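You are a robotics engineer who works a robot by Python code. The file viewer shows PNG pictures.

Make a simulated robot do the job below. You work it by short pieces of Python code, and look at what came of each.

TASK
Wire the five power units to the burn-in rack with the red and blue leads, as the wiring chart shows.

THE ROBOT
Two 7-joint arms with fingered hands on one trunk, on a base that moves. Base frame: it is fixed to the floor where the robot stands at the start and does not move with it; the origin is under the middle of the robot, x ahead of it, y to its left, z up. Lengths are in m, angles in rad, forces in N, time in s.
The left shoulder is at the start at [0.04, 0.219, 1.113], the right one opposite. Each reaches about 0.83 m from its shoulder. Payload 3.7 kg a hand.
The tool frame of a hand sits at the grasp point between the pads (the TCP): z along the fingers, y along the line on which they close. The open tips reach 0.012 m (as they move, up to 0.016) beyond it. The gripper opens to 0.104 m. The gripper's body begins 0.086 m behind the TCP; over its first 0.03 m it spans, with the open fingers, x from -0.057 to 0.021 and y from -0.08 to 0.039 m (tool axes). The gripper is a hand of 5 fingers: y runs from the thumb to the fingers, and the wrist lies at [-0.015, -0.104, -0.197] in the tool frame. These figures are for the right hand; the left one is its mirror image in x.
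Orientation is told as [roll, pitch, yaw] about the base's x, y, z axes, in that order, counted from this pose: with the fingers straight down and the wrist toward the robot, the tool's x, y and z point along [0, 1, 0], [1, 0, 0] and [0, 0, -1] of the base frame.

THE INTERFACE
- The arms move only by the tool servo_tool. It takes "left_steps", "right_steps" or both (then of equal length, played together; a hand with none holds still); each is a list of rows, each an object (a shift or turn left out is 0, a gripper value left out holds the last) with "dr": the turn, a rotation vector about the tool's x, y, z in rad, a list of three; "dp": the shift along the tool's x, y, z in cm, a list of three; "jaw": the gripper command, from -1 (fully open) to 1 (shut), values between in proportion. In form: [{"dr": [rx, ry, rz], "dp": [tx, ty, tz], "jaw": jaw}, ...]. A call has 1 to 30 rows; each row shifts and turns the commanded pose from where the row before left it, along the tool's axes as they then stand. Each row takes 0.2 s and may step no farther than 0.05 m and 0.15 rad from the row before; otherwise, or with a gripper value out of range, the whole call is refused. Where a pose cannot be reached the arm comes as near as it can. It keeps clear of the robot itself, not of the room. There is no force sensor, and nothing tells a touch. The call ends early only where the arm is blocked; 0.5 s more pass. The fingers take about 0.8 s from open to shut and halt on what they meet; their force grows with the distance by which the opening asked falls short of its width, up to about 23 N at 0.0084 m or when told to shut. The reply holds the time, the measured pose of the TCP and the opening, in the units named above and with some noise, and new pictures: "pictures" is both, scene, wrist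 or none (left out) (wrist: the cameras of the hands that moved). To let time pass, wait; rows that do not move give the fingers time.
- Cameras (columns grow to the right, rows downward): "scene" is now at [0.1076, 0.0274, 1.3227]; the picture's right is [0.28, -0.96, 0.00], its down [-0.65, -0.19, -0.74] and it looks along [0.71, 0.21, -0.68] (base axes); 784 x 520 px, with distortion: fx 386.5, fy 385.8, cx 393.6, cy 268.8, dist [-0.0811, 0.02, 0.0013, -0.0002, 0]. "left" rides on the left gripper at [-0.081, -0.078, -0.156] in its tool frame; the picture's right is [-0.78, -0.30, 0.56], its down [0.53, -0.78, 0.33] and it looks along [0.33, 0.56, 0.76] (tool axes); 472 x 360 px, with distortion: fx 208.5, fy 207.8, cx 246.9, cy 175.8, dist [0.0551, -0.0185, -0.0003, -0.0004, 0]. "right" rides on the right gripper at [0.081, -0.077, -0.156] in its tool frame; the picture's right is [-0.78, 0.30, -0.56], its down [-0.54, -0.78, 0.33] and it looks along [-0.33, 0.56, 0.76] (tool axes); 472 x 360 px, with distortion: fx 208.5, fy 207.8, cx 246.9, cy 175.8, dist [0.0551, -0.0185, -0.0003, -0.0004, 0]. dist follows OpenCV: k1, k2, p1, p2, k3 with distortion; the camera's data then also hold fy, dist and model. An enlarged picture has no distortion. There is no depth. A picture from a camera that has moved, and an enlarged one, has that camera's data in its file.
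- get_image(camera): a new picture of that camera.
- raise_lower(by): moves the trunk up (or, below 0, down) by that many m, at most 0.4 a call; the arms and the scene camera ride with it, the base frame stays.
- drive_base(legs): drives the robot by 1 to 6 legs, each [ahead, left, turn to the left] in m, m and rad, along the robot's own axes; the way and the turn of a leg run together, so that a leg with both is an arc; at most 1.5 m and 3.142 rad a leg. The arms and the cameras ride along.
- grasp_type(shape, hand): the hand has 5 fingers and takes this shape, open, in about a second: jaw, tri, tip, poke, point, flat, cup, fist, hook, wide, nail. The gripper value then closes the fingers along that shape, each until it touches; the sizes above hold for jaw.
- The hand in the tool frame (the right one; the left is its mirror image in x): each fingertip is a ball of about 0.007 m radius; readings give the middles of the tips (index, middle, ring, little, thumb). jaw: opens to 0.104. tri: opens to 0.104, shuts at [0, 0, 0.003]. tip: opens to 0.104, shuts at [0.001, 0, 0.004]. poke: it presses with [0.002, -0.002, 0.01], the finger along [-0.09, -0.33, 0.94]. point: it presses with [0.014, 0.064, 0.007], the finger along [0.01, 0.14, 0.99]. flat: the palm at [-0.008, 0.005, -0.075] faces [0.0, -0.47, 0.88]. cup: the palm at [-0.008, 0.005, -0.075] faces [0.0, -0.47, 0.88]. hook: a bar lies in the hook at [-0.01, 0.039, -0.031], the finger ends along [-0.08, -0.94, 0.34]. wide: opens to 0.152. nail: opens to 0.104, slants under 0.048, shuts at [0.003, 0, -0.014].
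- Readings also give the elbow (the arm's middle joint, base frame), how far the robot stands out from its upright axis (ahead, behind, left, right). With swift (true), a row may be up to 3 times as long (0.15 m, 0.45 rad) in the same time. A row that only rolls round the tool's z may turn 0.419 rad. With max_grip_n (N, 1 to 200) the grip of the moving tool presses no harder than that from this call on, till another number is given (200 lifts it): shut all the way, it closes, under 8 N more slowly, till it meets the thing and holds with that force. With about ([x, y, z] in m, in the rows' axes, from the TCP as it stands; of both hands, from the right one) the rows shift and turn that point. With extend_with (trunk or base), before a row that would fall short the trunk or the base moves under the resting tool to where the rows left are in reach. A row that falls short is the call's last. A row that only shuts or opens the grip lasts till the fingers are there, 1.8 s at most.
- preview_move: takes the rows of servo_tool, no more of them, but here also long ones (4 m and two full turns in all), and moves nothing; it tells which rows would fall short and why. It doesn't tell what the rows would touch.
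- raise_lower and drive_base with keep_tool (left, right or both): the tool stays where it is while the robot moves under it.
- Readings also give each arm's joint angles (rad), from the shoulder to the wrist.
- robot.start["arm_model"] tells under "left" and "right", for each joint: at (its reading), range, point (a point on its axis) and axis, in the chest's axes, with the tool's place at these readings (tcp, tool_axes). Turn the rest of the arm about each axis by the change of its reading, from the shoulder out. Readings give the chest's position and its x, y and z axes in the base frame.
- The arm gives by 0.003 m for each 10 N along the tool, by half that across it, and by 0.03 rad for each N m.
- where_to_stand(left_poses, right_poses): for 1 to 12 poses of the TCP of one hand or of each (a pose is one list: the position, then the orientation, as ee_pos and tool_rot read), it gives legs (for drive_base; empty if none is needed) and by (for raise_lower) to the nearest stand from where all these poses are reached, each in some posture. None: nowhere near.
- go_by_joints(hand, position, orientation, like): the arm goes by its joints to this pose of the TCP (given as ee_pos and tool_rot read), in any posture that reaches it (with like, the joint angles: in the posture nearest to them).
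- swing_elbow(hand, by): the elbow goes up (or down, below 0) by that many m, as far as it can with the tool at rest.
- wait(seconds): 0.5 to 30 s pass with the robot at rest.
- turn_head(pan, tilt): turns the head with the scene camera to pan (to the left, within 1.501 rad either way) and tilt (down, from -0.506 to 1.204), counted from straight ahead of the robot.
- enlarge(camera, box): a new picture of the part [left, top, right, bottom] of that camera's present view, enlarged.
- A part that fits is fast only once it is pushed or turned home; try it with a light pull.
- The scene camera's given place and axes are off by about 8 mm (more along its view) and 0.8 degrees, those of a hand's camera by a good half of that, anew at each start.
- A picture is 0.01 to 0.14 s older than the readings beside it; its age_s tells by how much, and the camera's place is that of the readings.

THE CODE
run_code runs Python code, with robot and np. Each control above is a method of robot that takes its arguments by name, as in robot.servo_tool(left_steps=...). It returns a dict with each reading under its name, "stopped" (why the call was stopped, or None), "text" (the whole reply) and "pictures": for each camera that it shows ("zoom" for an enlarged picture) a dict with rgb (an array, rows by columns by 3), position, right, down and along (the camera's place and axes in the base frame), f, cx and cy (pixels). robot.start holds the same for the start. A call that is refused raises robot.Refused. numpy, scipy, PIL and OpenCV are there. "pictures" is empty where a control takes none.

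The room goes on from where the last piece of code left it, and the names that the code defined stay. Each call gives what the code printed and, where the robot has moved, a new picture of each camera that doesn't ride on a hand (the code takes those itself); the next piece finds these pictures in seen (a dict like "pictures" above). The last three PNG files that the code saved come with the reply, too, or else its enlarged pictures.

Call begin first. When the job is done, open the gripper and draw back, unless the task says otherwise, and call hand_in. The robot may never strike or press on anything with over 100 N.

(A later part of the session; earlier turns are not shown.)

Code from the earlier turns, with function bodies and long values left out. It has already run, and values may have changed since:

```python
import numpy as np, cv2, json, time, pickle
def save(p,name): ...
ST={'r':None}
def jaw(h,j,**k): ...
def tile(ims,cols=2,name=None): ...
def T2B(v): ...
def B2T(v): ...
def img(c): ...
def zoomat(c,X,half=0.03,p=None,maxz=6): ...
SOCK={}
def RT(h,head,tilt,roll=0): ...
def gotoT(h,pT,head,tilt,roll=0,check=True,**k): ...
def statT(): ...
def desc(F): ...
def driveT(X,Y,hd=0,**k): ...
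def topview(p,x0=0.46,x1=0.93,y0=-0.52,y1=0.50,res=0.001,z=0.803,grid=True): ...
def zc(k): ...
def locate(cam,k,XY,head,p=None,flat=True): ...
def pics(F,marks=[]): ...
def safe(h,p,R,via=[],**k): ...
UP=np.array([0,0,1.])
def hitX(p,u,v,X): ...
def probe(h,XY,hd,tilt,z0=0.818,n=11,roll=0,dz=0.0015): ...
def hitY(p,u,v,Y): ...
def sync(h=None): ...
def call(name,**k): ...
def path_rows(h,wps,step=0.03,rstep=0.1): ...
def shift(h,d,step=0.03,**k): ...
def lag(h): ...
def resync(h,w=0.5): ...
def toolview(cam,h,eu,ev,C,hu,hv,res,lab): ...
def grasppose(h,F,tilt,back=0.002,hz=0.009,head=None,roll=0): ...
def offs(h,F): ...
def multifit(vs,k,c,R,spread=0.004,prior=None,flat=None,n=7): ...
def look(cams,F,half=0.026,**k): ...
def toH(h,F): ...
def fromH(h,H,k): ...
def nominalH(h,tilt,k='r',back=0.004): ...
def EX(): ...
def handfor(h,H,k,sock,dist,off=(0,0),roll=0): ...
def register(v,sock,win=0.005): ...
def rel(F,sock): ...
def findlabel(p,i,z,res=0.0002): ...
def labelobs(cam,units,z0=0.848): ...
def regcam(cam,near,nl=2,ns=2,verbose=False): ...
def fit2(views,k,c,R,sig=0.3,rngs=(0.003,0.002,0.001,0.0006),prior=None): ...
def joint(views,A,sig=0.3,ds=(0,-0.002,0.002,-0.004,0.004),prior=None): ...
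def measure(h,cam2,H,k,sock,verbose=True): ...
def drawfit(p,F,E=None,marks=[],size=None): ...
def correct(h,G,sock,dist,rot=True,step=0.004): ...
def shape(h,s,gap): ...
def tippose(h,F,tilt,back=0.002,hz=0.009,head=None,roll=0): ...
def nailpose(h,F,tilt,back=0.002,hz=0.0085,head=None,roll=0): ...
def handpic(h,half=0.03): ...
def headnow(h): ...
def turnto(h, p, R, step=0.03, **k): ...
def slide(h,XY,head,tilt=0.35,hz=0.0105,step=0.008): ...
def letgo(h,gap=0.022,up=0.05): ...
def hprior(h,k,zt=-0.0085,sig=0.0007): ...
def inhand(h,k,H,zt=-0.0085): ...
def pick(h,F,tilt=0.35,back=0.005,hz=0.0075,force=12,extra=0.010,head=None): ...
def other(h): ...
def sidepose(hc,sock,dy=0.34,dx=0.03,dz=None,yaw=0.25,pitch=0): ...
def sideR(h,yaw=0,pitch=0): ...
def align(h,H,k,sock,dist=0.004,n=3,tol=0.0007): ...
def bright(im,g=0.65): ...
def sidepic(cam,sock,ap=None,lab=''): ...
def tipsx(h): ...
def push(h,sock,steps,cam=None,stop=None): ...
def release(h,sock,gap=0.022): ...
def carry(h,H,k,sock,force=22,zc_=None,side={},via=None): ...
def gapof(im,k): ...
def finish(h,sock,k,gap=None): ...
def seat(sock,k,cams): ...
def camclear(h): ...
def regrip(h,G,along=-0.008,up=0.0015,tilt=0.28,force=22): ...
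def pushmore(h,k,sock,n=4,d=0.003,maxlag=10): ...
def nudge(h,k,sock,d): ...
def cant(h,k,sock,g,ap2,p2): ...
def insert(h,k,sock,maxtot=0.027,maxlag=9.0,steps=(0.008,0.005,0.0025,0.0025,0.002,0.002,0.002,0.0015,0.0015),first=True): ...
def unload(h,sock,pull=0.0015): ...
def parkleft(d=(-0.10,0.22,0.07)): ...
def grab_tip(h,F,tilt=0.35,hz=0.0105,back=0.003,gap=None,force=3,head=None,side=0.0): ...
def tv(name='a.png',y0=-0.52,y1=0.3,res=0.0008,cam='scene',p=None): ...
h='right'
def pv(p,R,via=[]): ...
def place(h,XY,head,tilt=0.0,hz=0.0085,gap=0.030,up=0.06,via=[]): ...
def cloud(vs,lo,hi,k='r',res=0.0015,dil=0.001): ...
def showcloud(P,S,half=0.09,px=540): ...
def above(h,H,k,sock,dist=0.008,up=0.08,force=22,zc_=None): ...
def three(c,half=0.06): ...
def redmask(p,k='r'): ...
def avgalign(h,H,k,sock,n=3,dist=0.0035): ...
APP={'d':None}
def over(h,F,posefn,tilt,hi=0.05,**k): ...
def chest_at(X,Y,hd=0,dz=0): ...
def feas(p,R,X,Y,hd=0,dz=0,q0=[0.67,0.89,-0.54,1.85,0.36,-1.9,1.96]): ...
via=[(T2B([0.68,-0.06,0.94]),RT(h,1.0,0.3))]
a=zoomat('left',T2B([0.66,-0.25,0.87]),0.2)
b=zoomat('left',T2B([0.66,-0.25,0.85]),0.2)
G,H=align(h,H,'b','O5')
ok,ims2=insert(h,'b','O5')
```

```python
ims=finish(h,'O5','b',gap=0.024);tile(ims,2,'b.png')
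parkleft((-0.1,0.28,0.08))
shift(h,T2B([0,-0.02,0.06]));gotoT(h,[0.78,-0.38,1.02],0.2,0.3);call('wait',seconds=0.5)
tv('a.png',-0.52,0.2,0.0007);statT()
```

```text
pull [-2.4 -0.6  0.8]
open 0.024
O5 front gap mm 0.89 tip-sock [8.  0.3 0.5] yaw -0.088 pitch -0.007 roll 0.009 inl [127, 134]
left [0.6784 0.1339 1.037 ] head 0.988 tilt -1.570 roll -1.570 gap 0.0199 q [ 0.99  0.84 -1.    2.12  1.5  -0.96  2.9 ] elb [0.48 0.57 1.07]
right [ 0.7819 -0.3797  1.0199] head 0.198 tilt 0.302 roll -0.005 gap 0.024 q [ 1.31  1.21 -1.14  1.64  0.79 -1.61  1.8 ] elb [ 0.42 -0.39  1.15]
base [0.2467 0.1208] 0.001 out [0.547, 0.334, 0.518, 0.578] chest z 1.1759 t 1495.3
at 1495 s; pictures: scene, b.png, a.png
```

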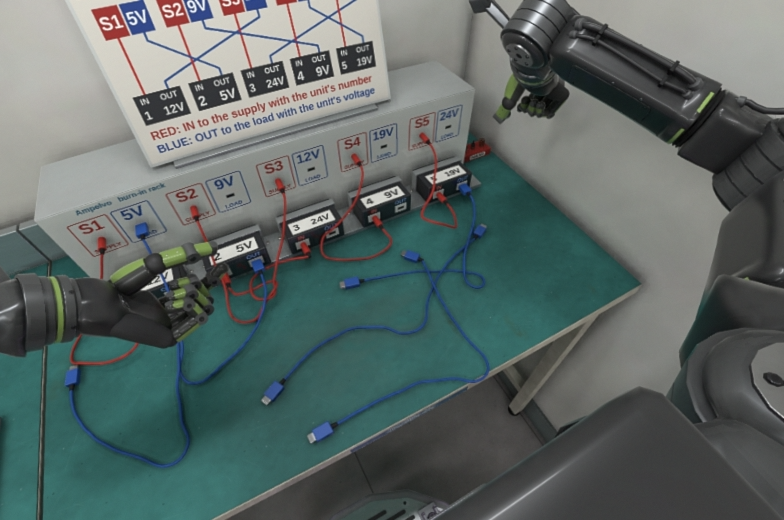

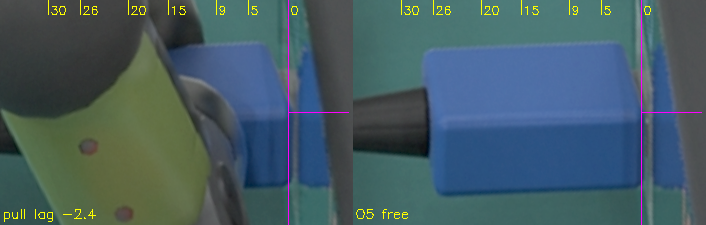

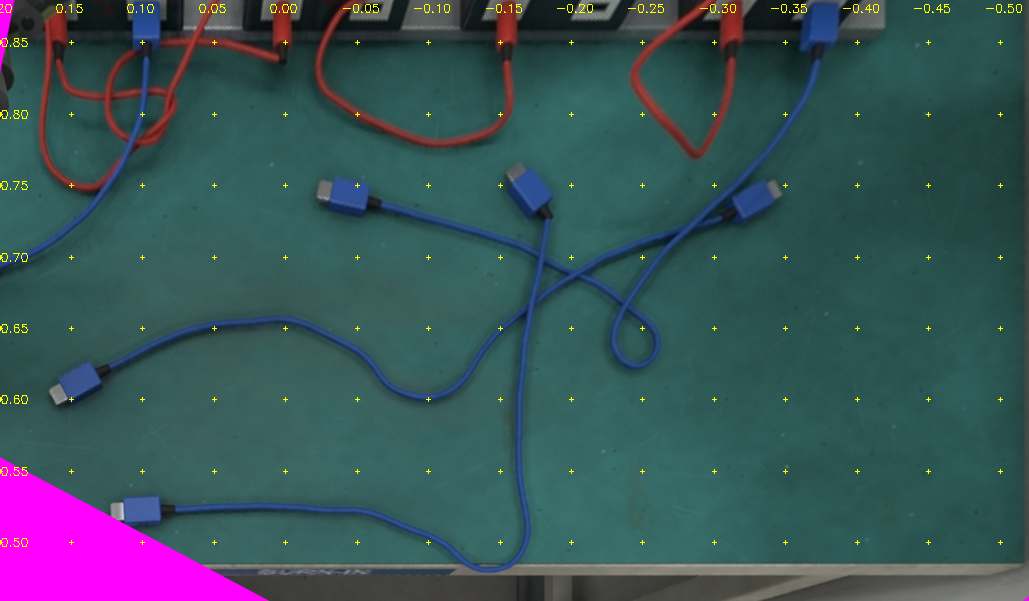

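```python
Cl=locate('scene','b',(0.746,-0.170),0.6);print(desc(Cl))
gotoT(h,[0.66,-0.25,1.0],0.6,0.3)
driveT(0.24,0.22)
Cl=locate('right','b',(0.746,-0.170),0.6) or Cl;print(desc(Cl))
APP['d']=(-0.07,0.03)
H,ims=pick(h,Cl,tilt=0.3,back=0.004,force=12)
tile(ims+[img('right'),zoomat('left',Cl['c']+UP*0.05,0.1)],2,'a.png')
```

```text
c [ 0.7435 -0.1704  0.8045] head 0.660 pitch(up) 0.000 roll 0.011 inl [130] rms [0.057]
c [ 0.7423 -0.1693  0.8044] head 0.659 pitch(up) 0.001 roll -0.002 inl [127] rms [0.075]
!! goto err right [-0.0005  0.0028  0.0011] [ 0.0022 -0.0006  0.0033]
pick lag [-0.3 -0.4 -0.9] gap 0.0131 0.013
c [ 0.7438 -0.1716  0.8253] head 0.665 pitch(up) -0.017 roll 0.037 inl [90] rms [0.063] plug in tool [ 4.2 -0.2 -7.5] axis [ 0.951 -0.004  0.309]; tips along/side/up [[-2.5, 12.8, 4.2], [-3.3, -15.9, 7.0]] gap 0.0117
at 1512 s; pictures: scene, a.png
```

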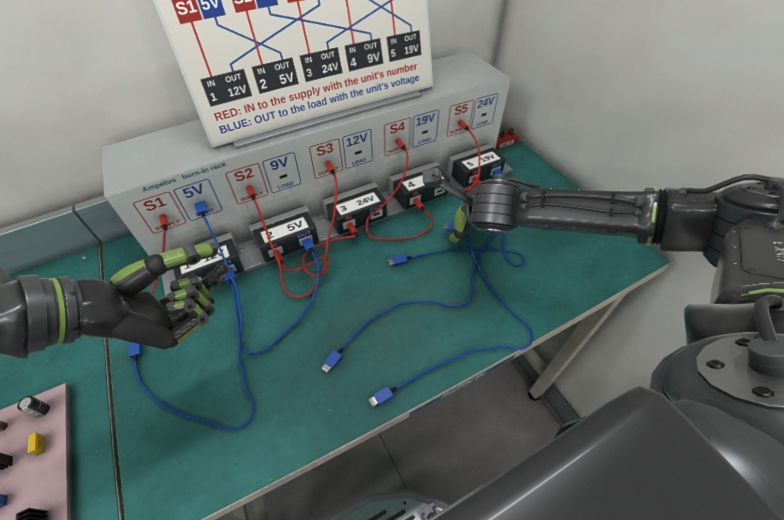

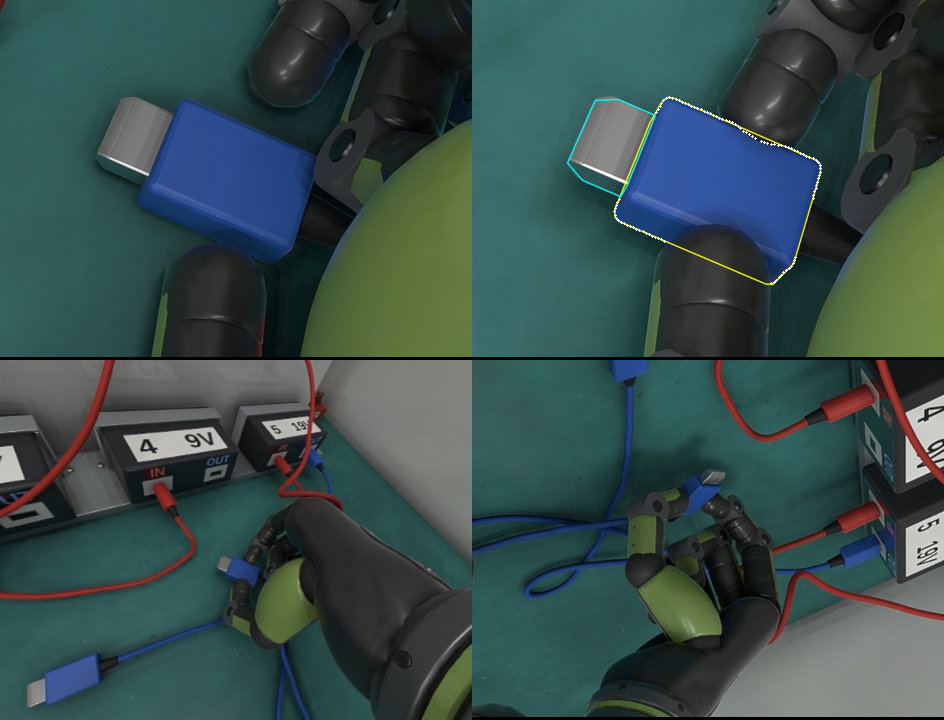

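```python
shift(h,T2B([-0.05,0.04,0.035]),step=0.012)
safe(h,T2B([0.67,-0.10,0.90]),RT(h,1.0,0.3),step=0.02)
driveT(0.17,0.28)
im=place(h,(0.572,0.045),1.55,tilt=0.3,gap=0.046,up=0.05)
b=handpic(h,0.07)
tile([im,b,img('left')],3,'a.png')
```

```text
place lag [-0.8  0.3 -0.4] 0.0117
at 1524 s; pictures: scene, a.png
```

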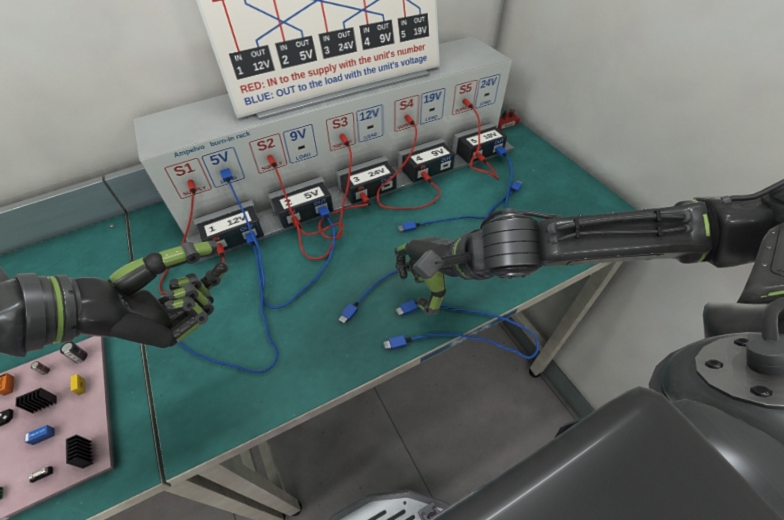

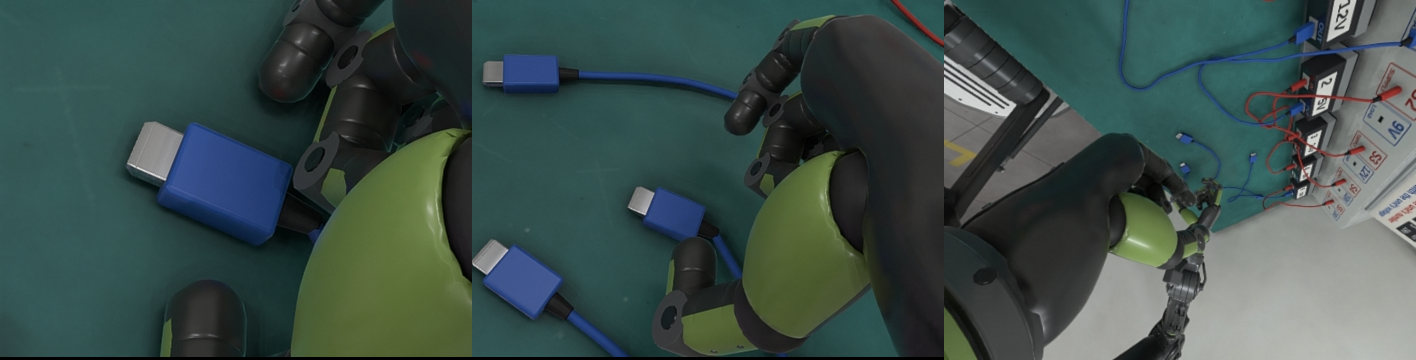

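```python
shift(h,UP*0.05)
gotoT(h,[0.70,-0.15,1.02],0.7,0.2);call('wait',seconds=0.5)
z=zoomat('scene',T2B([0.53,-0.02,0.8]),0.13);save(z,'b.png')
save(topview(img('scene'),0.36,0.88,-0.42,0.3,0.0008),'a.png')
```

```text
at 1527 s; pictures: scene, b.png, a.png
```

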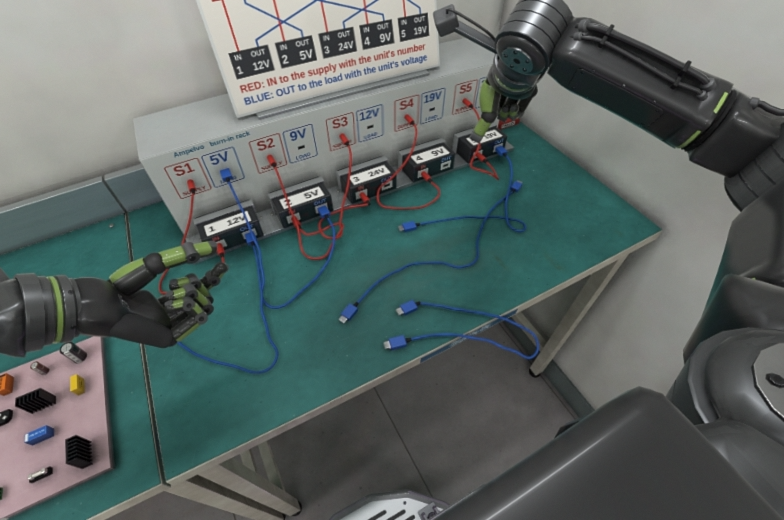

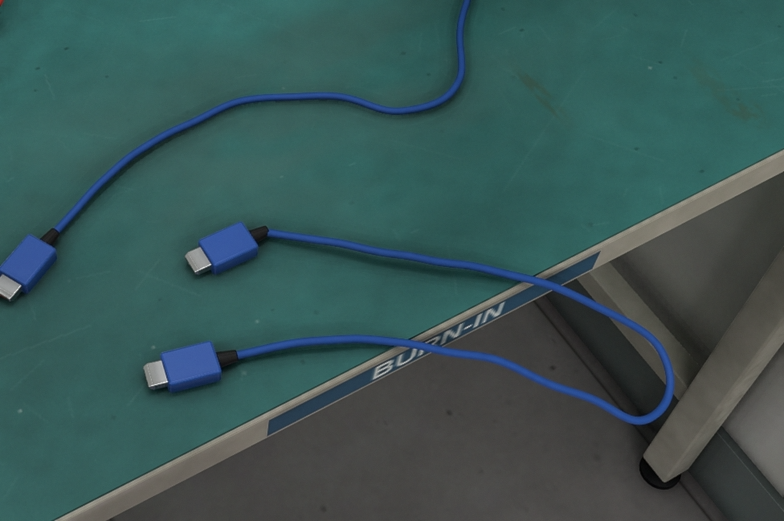

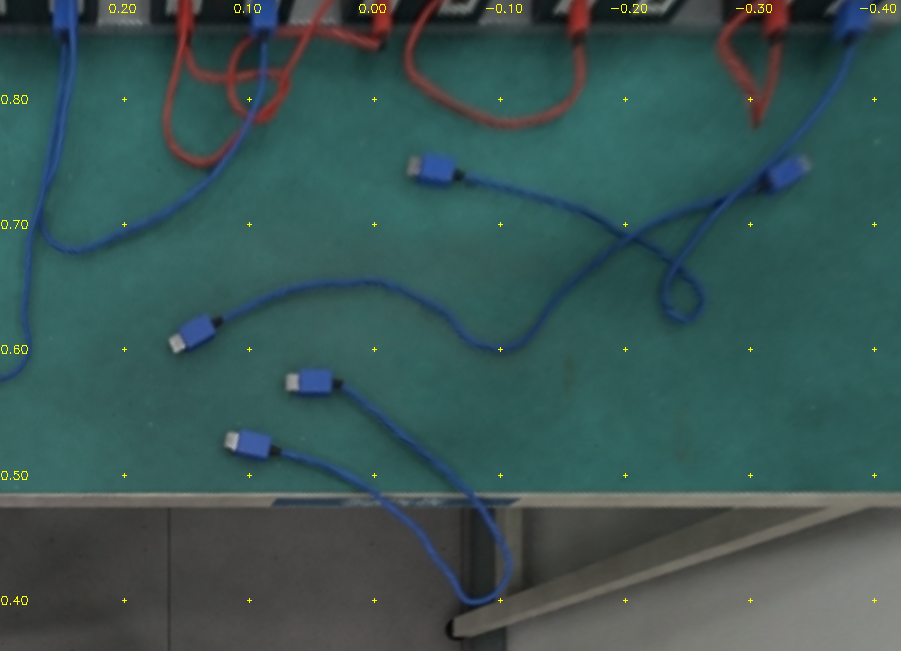

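```python
Cr=locate('scene','b',(0.523,0.10),1.45);print(desc(Cr))
parkleft((-0.02,0.15,0.03))
H,ims=pick(h,Cr,tilt=0.15,back=0.003,force=12)
if H is not None:
    safe(h,T2B([0.545,0.20,0.835]),RT(h,1.5,0.15),step=0.012)
    ims.append(place(h,(0.545,0.335),1.55,tilt=0.15,gap=0.046,up=0.05));ims.append(handpic(h,0.07))
tile(ims,2,'a.png')
```

```text
c [0.5219 0.0984 0.8045] head 1.348 pitch(up) 0.003 roll 0.002 inl [133] rms [0.056]
!! goto err right [-0.0019  0.0027 -0.0003] [ 0.0009 -0.002  -0.0013]
pick lag [-0.2 -0.9 -0.9] gap 0.013 0.013
c [0.5198 0.0988 0.8281] head 1.254 pitch(up) 0.006 roll 0.039 inl [87] rms [0.045] plug in tool [  4.6  -0.4 -10.2] axis [0.985 0.094 0.144]; tips along/side/up [[-0.8, 12.7, 2.6], [-3.9, -15.6, 5.0]] gap 0.0115
place lag [-0.2 -1.8 -0.8] 0.0114
at 1551 s; pictures: scene, a.png
```

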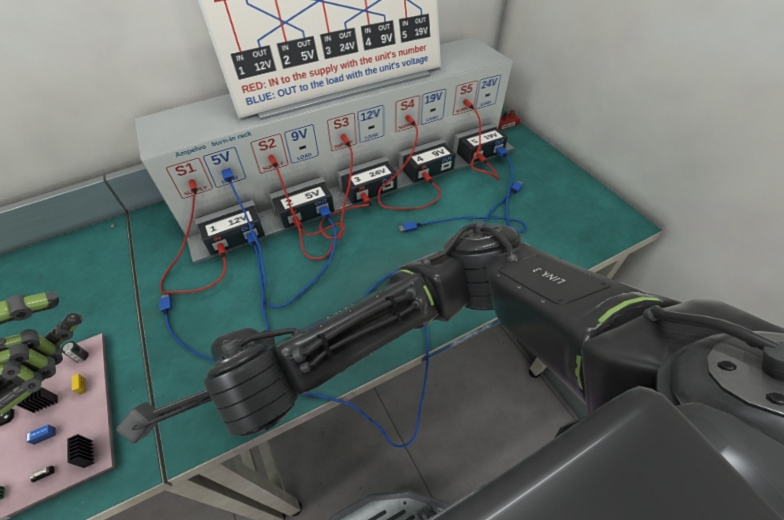

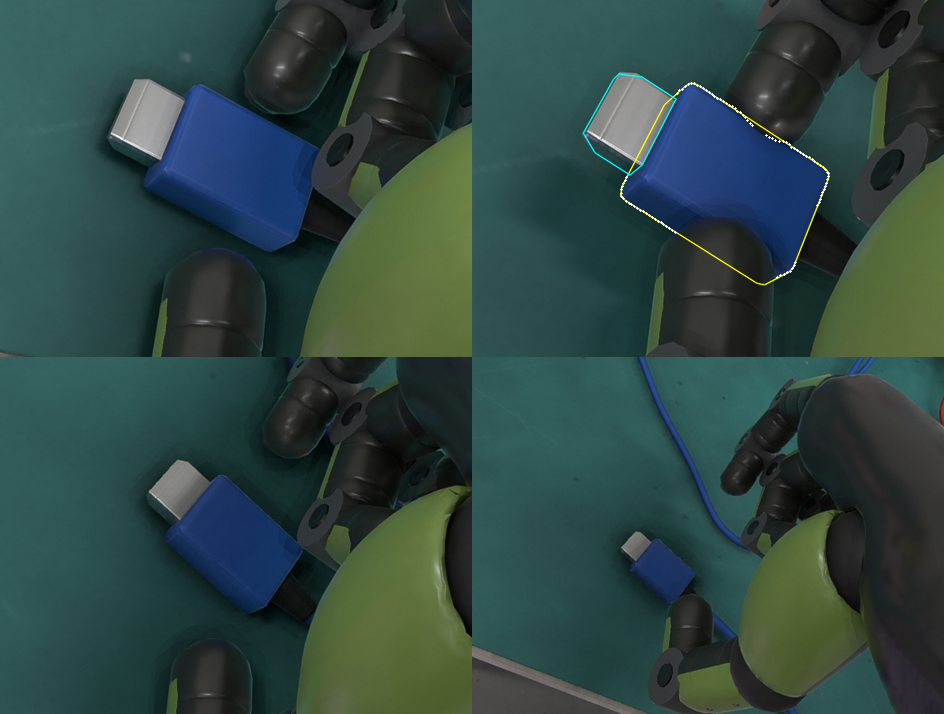

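```python
shift(h,UP*0.07)
safe(h,T2B([0.70,-0.15,1.02]),RT(h,0.7,0.2),via=[(T2B([0.62,0.12,0.98]),RT(h,1.3,0.15))]);call('wait',seconds=0.5)
z=zoomat('scene',T2B([0.50,0.17,0.8]),0.15);save(z,'b.png')
save(topview(img('scene'),0.36,0.88,-0.3,0.5,0.0008),'a.png')
```

```text
!! goto err right [-0.0011 -0.002  -0.0027] [0.0048 0.0012 0.0021]
at 1558 s; pictures: scene, b.png, a.png
```

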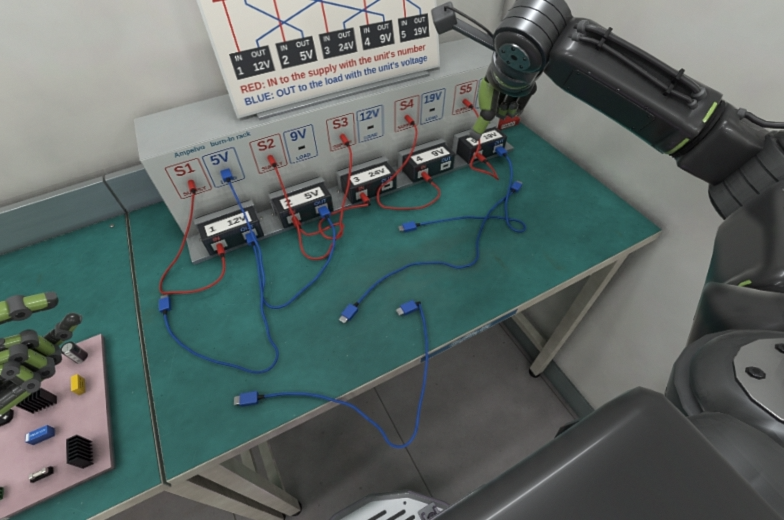

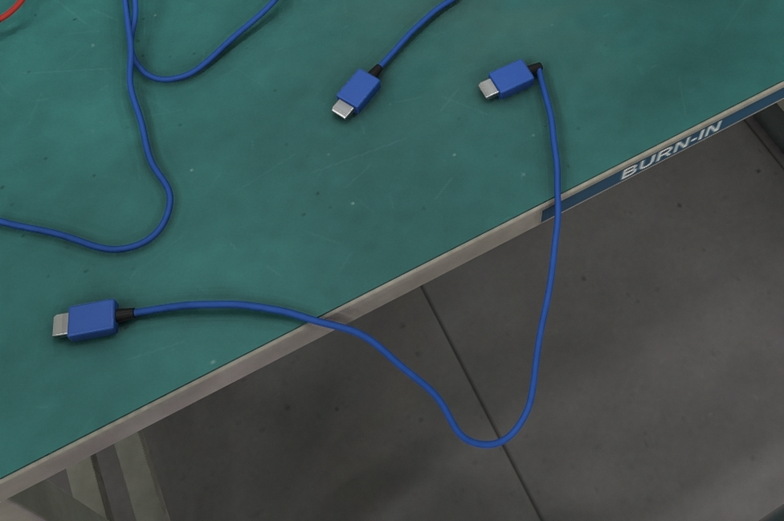

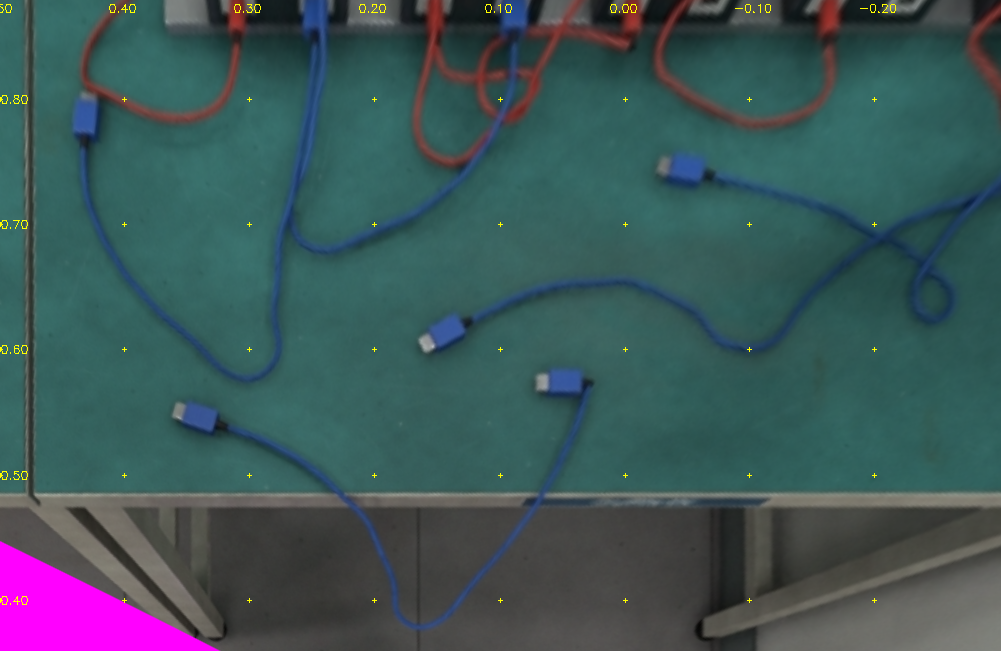

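```python
Cl=locate('scene','b',(0.572,0.05),1.57);print(desc(Cl))
H,ims=pick(h,Cl,tilt=0.3,back=0.004,force=14)
if H is not None:
    safe(h,T2B([0.60,-0.03,0.88]),RT(h,1.1,0.3),step=0.012)
    safe(h,T2B([0.60,-0.12,0.88]),RT(h,0.5,0.3),step=0.012)
    safe(h,T2B([0.585,-0.185,0.86]),RT(h,0.2,0.3),step=0.01);call('wait',seconds=0.5)
save(topview(img('scene'),0.36,0.88,-0.4,0.5,0.0009),'a.png');tile(ims,2,'b.png')
```

```text
c [0.5716 0.0497 0.8046] head 1.561 pitch(up) -0.002 roll -0.002 inl [131] rms [0.064]
!! goto err right [ 0.0003 -0.0003 -0.003 ] [ 0.0026  0.0025 -0.0012]
!! goto err right [ 0.0003 -0.002  -0.0027] [ 0.0026  0.0025 -0.0012]
!! goto err right [ 0.0007 -0.003  -0.0026] [ 0.0001 -0.0061  0.0004]
pick lag [ 0.1 -3.  -2.6] gap 0.0124 0.0123
c [0.5688 0.0467 0.8264] head 1.677 pitch(up) 0.010 roll 0.074 inl [87] rms [0.067] plug in tool [-0.1 -2.3 -9.4] axis [ 0.952 -0.114  0.285]; tips along/side/up [[0.4, 15.7, 4.0], [2.5, -13.8, 6.5]] gap 0.0117
at 1576 s; pictures: scene, a.png, b.png
```

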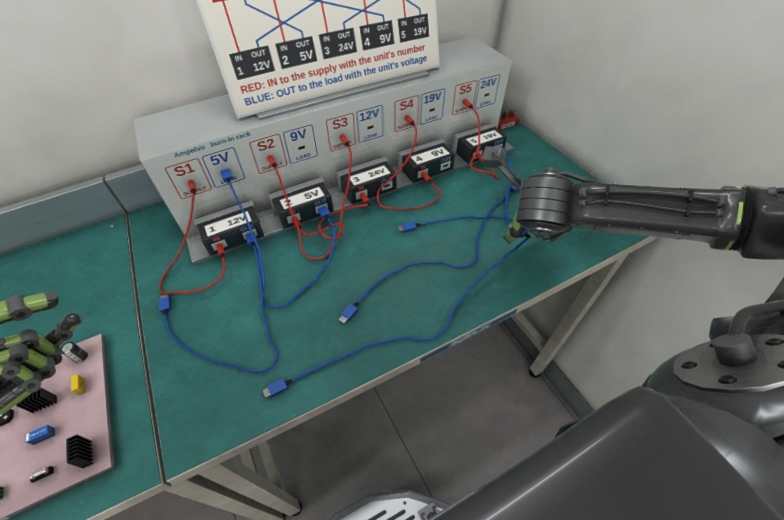

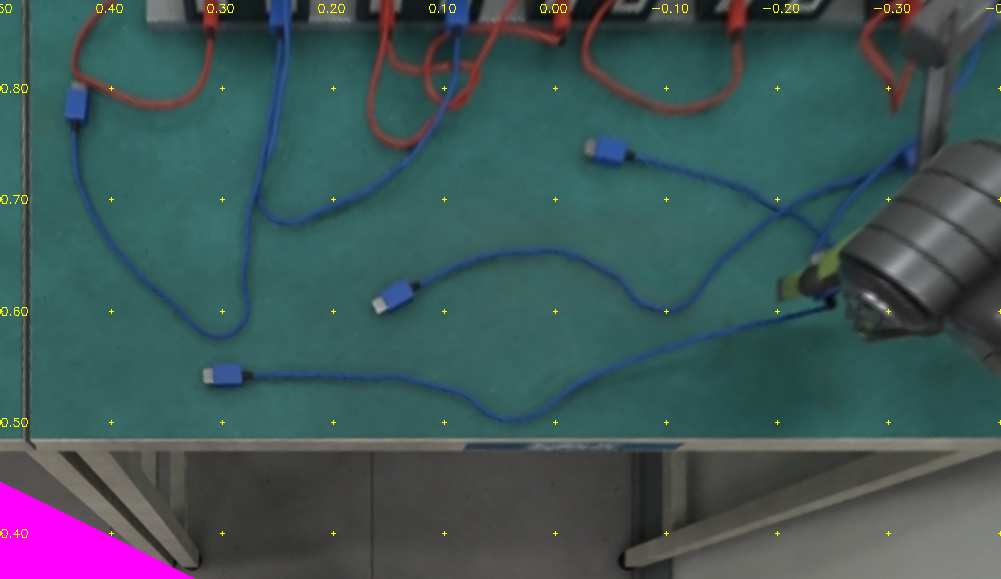

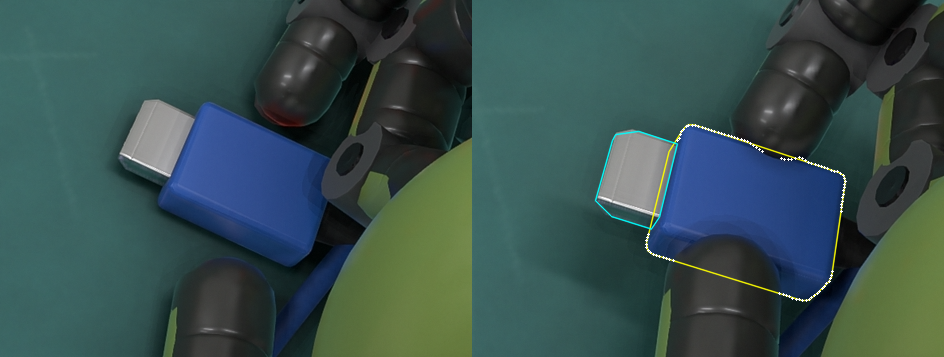

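```python
im=place(h,(0.572,-0.20),0.25,tilt=0.3,gap=0.044,up=0.05);b=handpic(h,0.07)
shift(h,UP*0.07)
driveT(0.22,0.50)
gotoT(h,[0.68,0.0,1.0],0.8,0.3);call('wait',seconds=0.5)
Dr=locate('scene','b',(0.612,0.143),2.1);print(desc(Dr))
tile([im,b],2,'b.png');tv('a.png',-0.45,0.5,0.0009)
```

```text
place lag [-1.2 -2.4 -0.6] 0.0114
c [0.6116 0.1431 0.8045] head 2.069 pitch(up) 0.006 roll 0.004 inl [127] rms [0.043]
at 1588 s; pictures: scene, b.png, a.png
```

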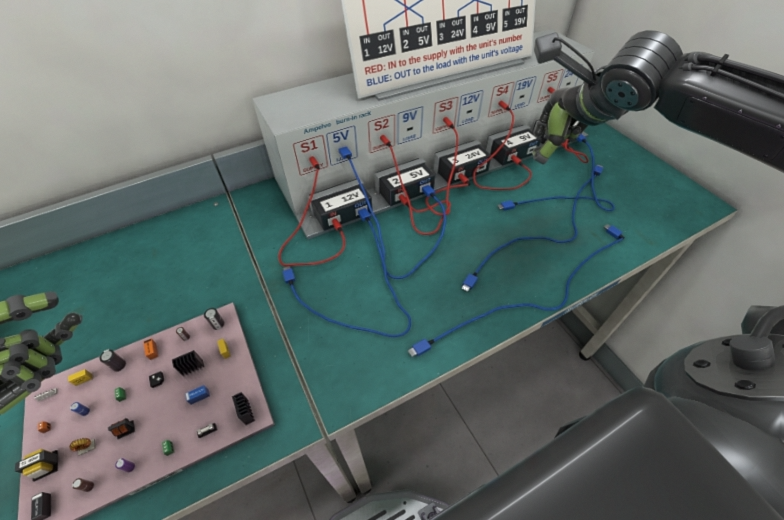

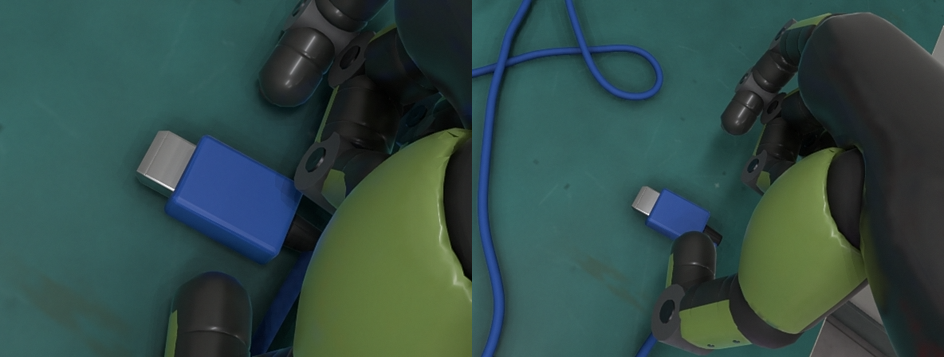

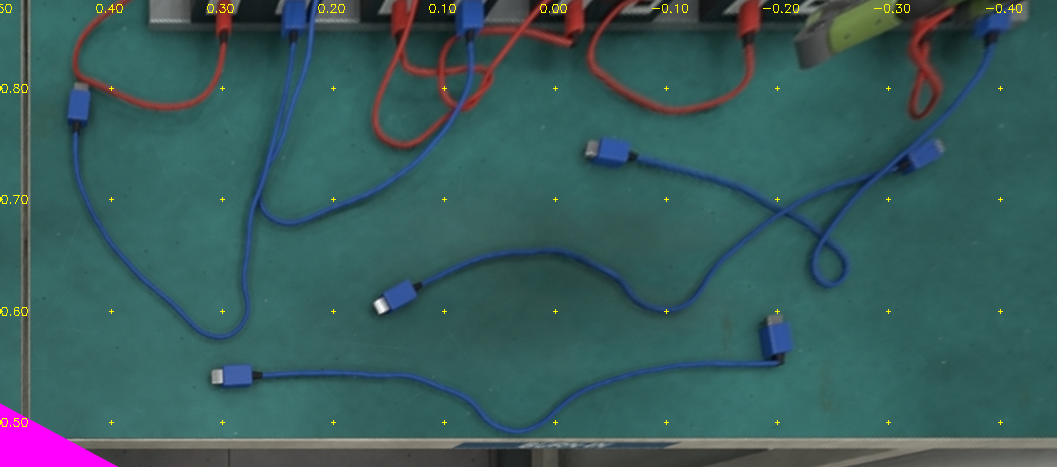

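```python
H,ims=pick(h,Dr,tilt=0.36,back=0.006,force=18)
ims2=[]
if H is not None:
    shift(h,UP*0.04,step=0.015)
    for Y in(0.24,0.30,0.36):
        safe(h,T2B([0.63,Y,0.87]),RT(h,1.7,0.36),step=0.008);call('wait',seconds=0.5)
        ims2.append(cv2.resize(zoomat('scene',T2B([0.69,-0.24,0.8]),0.09)['rgb'],(543,360)));print(ST['r'][h+'_finger_gap'])
tile(ims+ims2,3,'a.png')
```

```text
pick lag [ 0.  -0.5 -0.9] gap 0.0137 0.0136
c [0.6067 0.1437 0.8267] head 2.142 pitch(up) 0.051 roll 0.061 inl [86] rms [0.067] plug in tool [ 7.5 -2.3 -6.8] axis [ 0.949 -0.073  0.305]; tips along/side/up [[-5.4, 15.4, 5.2], [-6.1, -12.3, 7.0]] gap 0.0118
0.0117
0.0117
0.0117
at 1609 s; pictures: scene, a.png
```

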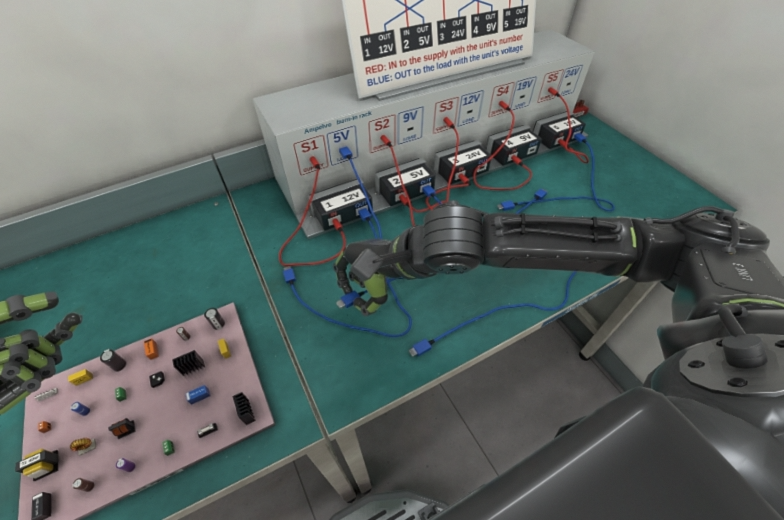

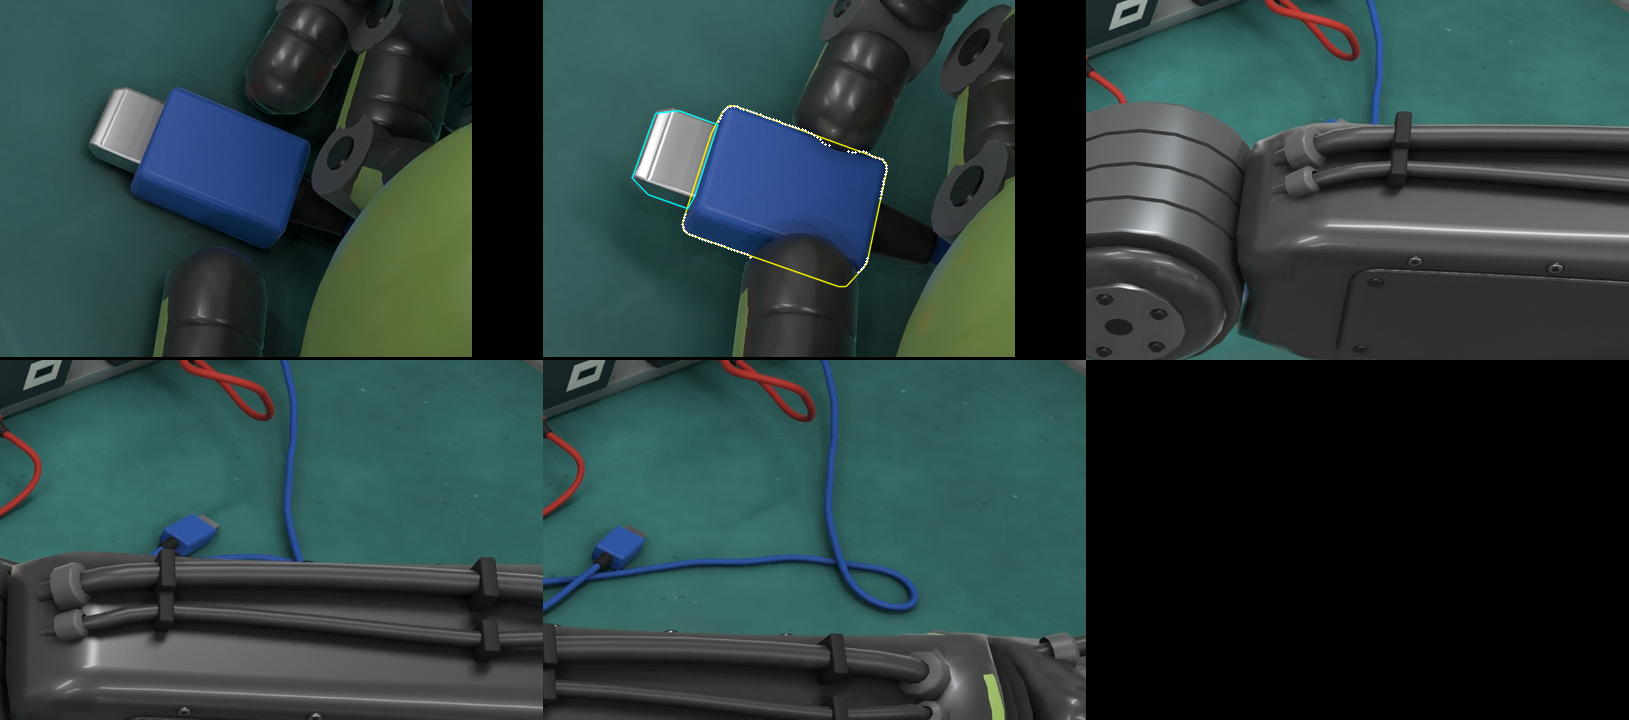

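```python
ims2=[]
for P in([0.61,0.31,0.98],[0.60,0.29,1.06],[0.60,0.31,1.10]):
    try: safe(h,T2B(P),RT(h,1.5,0.36),step=0.012)
    except RuntimeError as e: print(e);break
    call('wait',seconds=0.5)
    ims2.append(cv2.resize(zoomat('scene',T2B([0.70,-0.10,0.8]),0.11)['rgb'],(543,360)));print(ST['r'][h+'_finger_gap'])
tile(ims2+[zoomat('left',T2B([0.70,-0.10,0.8]),0.11)],2,'a.png');statT()
```

```text
!! goto err right [-0.0003 -0.0026 -0.0017] [ 0.0014 -0.0029  0.0001]
0.0117
0.0116
!! goto err right [ 0.0009 -0.0038 -0.0016] [0.0045 0.0046 0.0002]
0.0116
left [0.6312 0.6616 1.0644] head -0.886 tilt 1.570 roll -1.570 gap 0.0199 q [ 0.84  1.31 -0.77  2.11  2.05 -1.    2.4 ] elb [0.34 1.03 1.12]
right [0.5997 0.3137 1.1013] head 1.502 tilt 0.356 roll -0.004 gap 0.0116 q [ 1.24  1.16 -0.71  2.4   1.36 -1.54  1.33] elb [ 0.39 -0.01  1.14]
base [0.2172 0.4984] -0.006 out [0.439, 0.336, 0.596, 0.578] chest z 1.1748 t 1617.0
at 1617 s; pictures: scene, a.png
```

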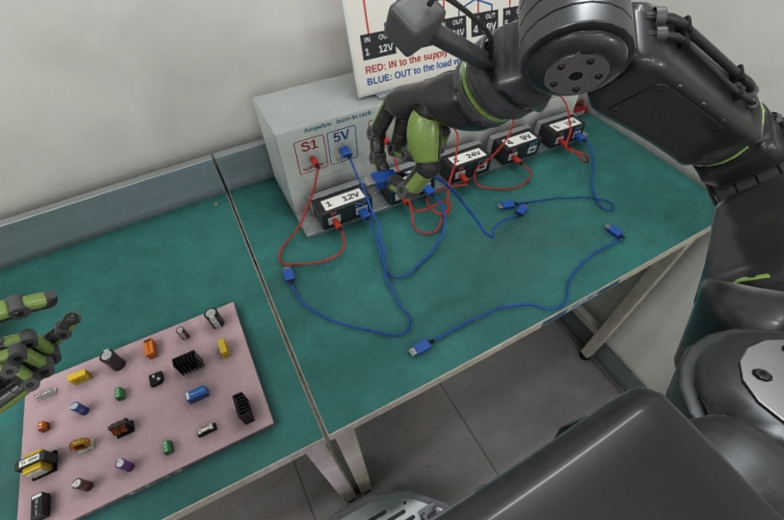

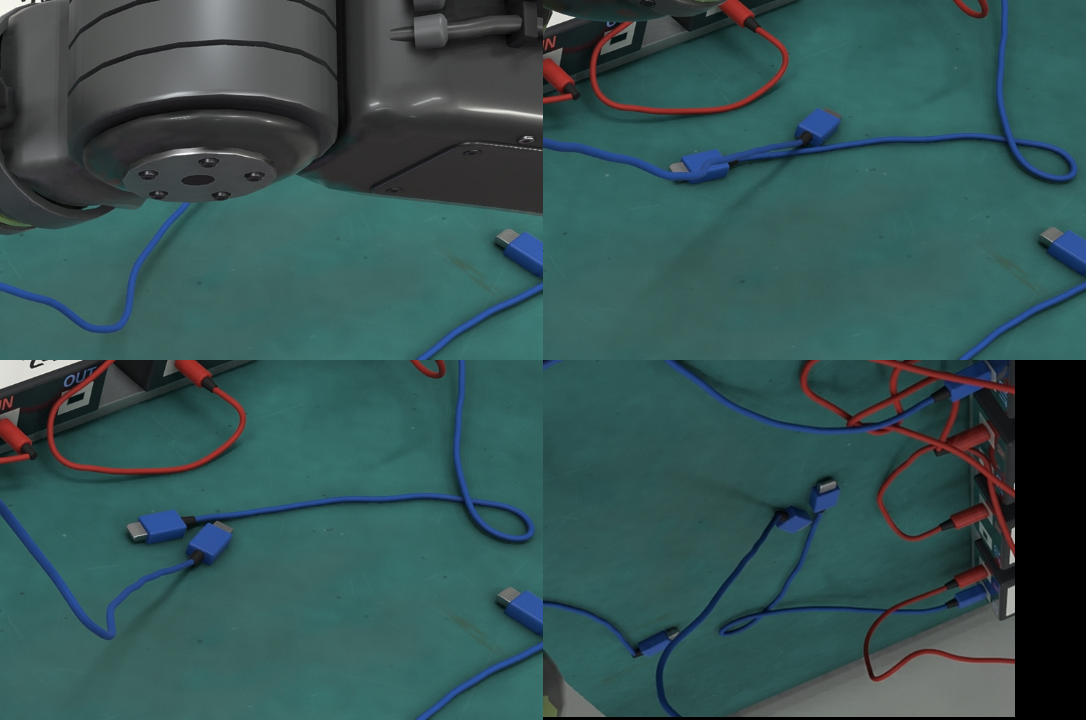

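```python
driveT(0.02,0.42);call('wait',seconds=0.5)
a=cv2.resize(zoomat('scene',T2B([0.68,-0.03,0.8]),0.11)['rgb'],(543,360))
tile([a,zoomat('left',T2B([0.68,-0.03,0.8]),0.11)],2,'a.png');statT()
```

```text
left [0.4341 0.5814 1.0644] head -0.824 tilt 1.570 roll -1.569 gap 0.0199 q [ 0.84  1.31 -0.77  2.11  2.05 -1.    2.4 ] elb [0.14 0.94 1.12]
right [0.4026 0.2334 1.1008] head 1.499 tilt 0.356 roll -0.002 gap 0.0116 q [ 1.24  1.16 -0.71  2.4   1.35 -1.54  1.33] elb [ 0.19 -0.08  1.15]
base [0.0188 0.4201] 0.004 out [0.44, 0.336, 0.596, 0.578] chest z 1.1741 t 1620.1
at 1620 s; pictures: scene, a.png
```

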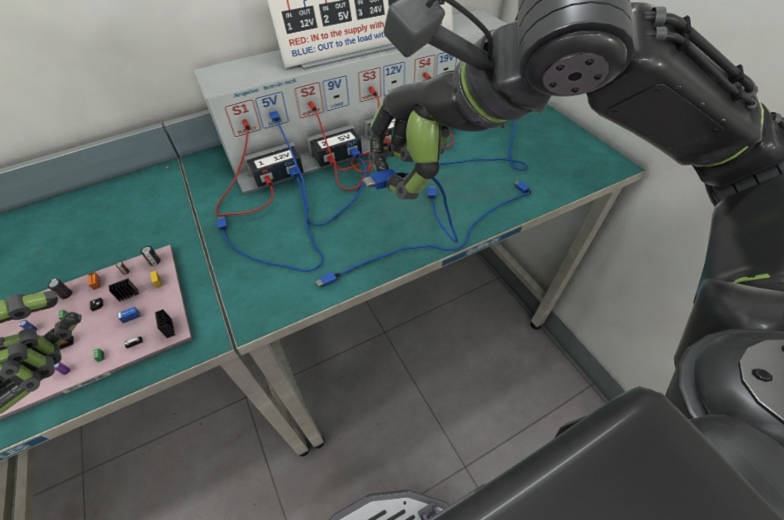

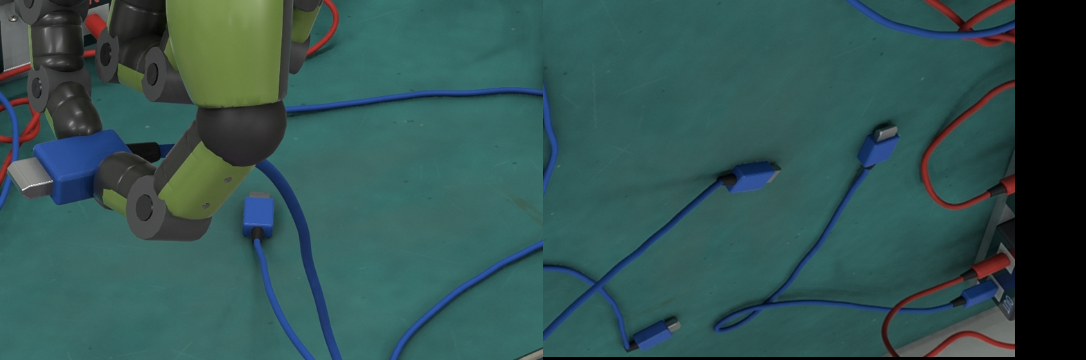

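```python
driveT(0.235,0.36)
safe(h,T2B([0.67,0.17,0.96]),RT(h,1.0,0.36),step=0.015)
safe(h,T2B([0.71,0.04,0.94]),RT(h,0.3,0.36),step=0.015)
safe(h,T2B([0.73,-0.05,0.95]),RT(h,0.0,0.36),step=0.015)
safe('left',*sidepose('left','O3',dz=0.20,dy=0.38));call('wait',seconds=0.5)
S=B2T(SOCK['O3']);c=SOCK['O3']+T2B([-0.04,0,0.01]);vs=[]
for cam in['left','right','scene']:
    ap,sh,p,i=regcam(cam,SOCK['O3']);print(i);vs.append(ap(zoomat(cam,c,0.085,p)))
P=cloud(vs[:2],S+[-0.12,-0.10,-0.03],S+[0.0,0.08,0.09]);print(len(P))
save(showcloud(P,S,half=0.1),'a.png');tile([cv2.resize(vs[2]['rgb'],(543,360))]+vs[:2],3,'b.png');statT()
```

```text
left ['lab3:4', 'lab4:4', 'L3'] shift [ 0.3 -0.6  1. ] res 0.22
right ['lab3:4', 'lab4:3', 'L3', 'O4'] shift [-0.1  1.1  0.4] res 0.14
scene ['lab3:3', 'lab4:0', 'lab2:2', 'O3', 'L3'] shift [-0.5  0.6 -0.5] res 0.13
25744
left [0.7828 0.1531 0.9515] head -0.475 tilt 1.568 roll -1.568 gap 0.0199 q [ 1.06  0.08 -1.18  1.26  1.29 -0.82  2.76] elb [0.55 0.59 1.03]
right [ 0.7321 -0.0505  0.9495] head 0.002 tilt 0.359 roll -0.000 gap 0.0111 q [ 0.94  1.04 -0.91  1.92  0.57 -1.91  2.23] elb [ 0.42 -0.13  1.08]
base [0.2368 0.3588] 0.002 out [0.561, 0.335, 0.298, 0.564] chest z 1.1748 t 1634.7
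at 1635 s; pictures: scene, a.png, b.png
```

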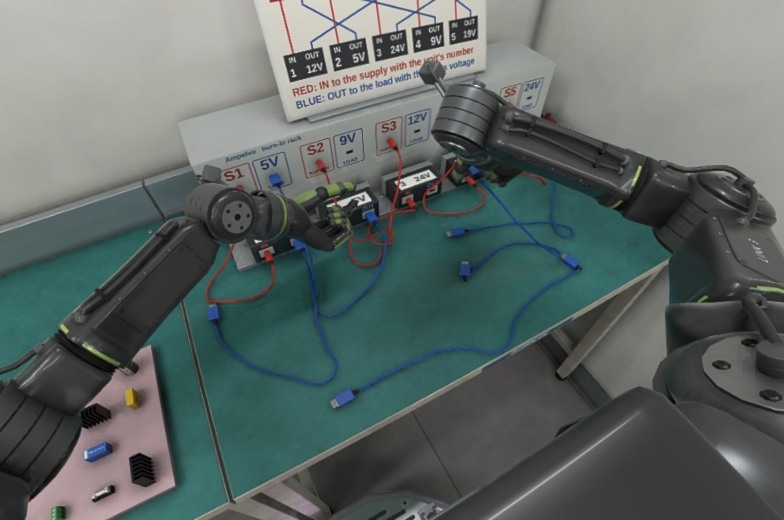

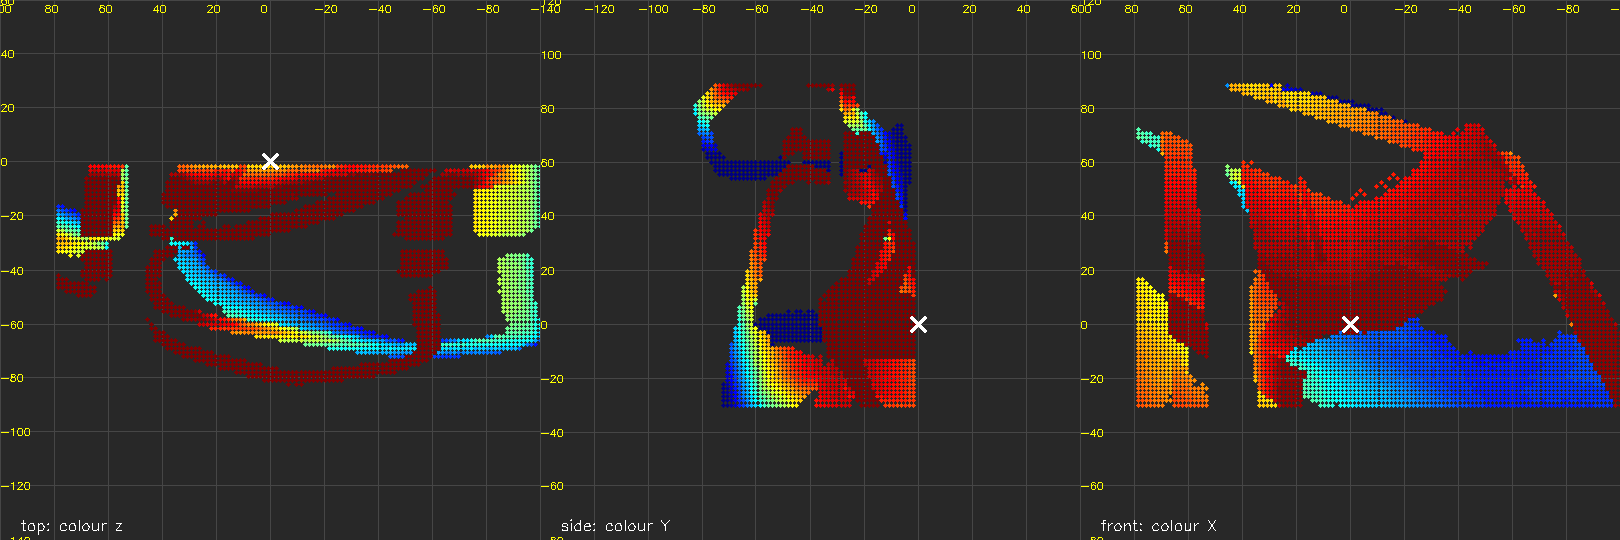

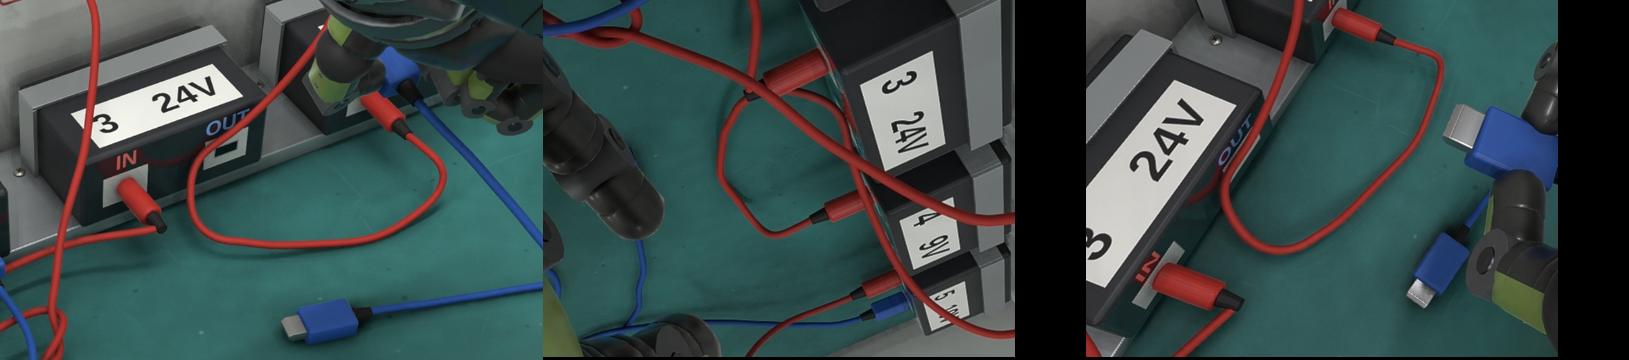

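```python
P=cloud(vs,S+[-0.12,-0.10,-0.03],S+[0.0,0.08,0.09],dil=0.0007);print(len(P))
save(showcloud(P,S,half=0.1),'a.png');save(topview(img('scene'),0.46,0.88,-0.42,0.35,0.0008),'b.png')
```

```text
9037
at 1635 s; pictures: a.png, b.png
```

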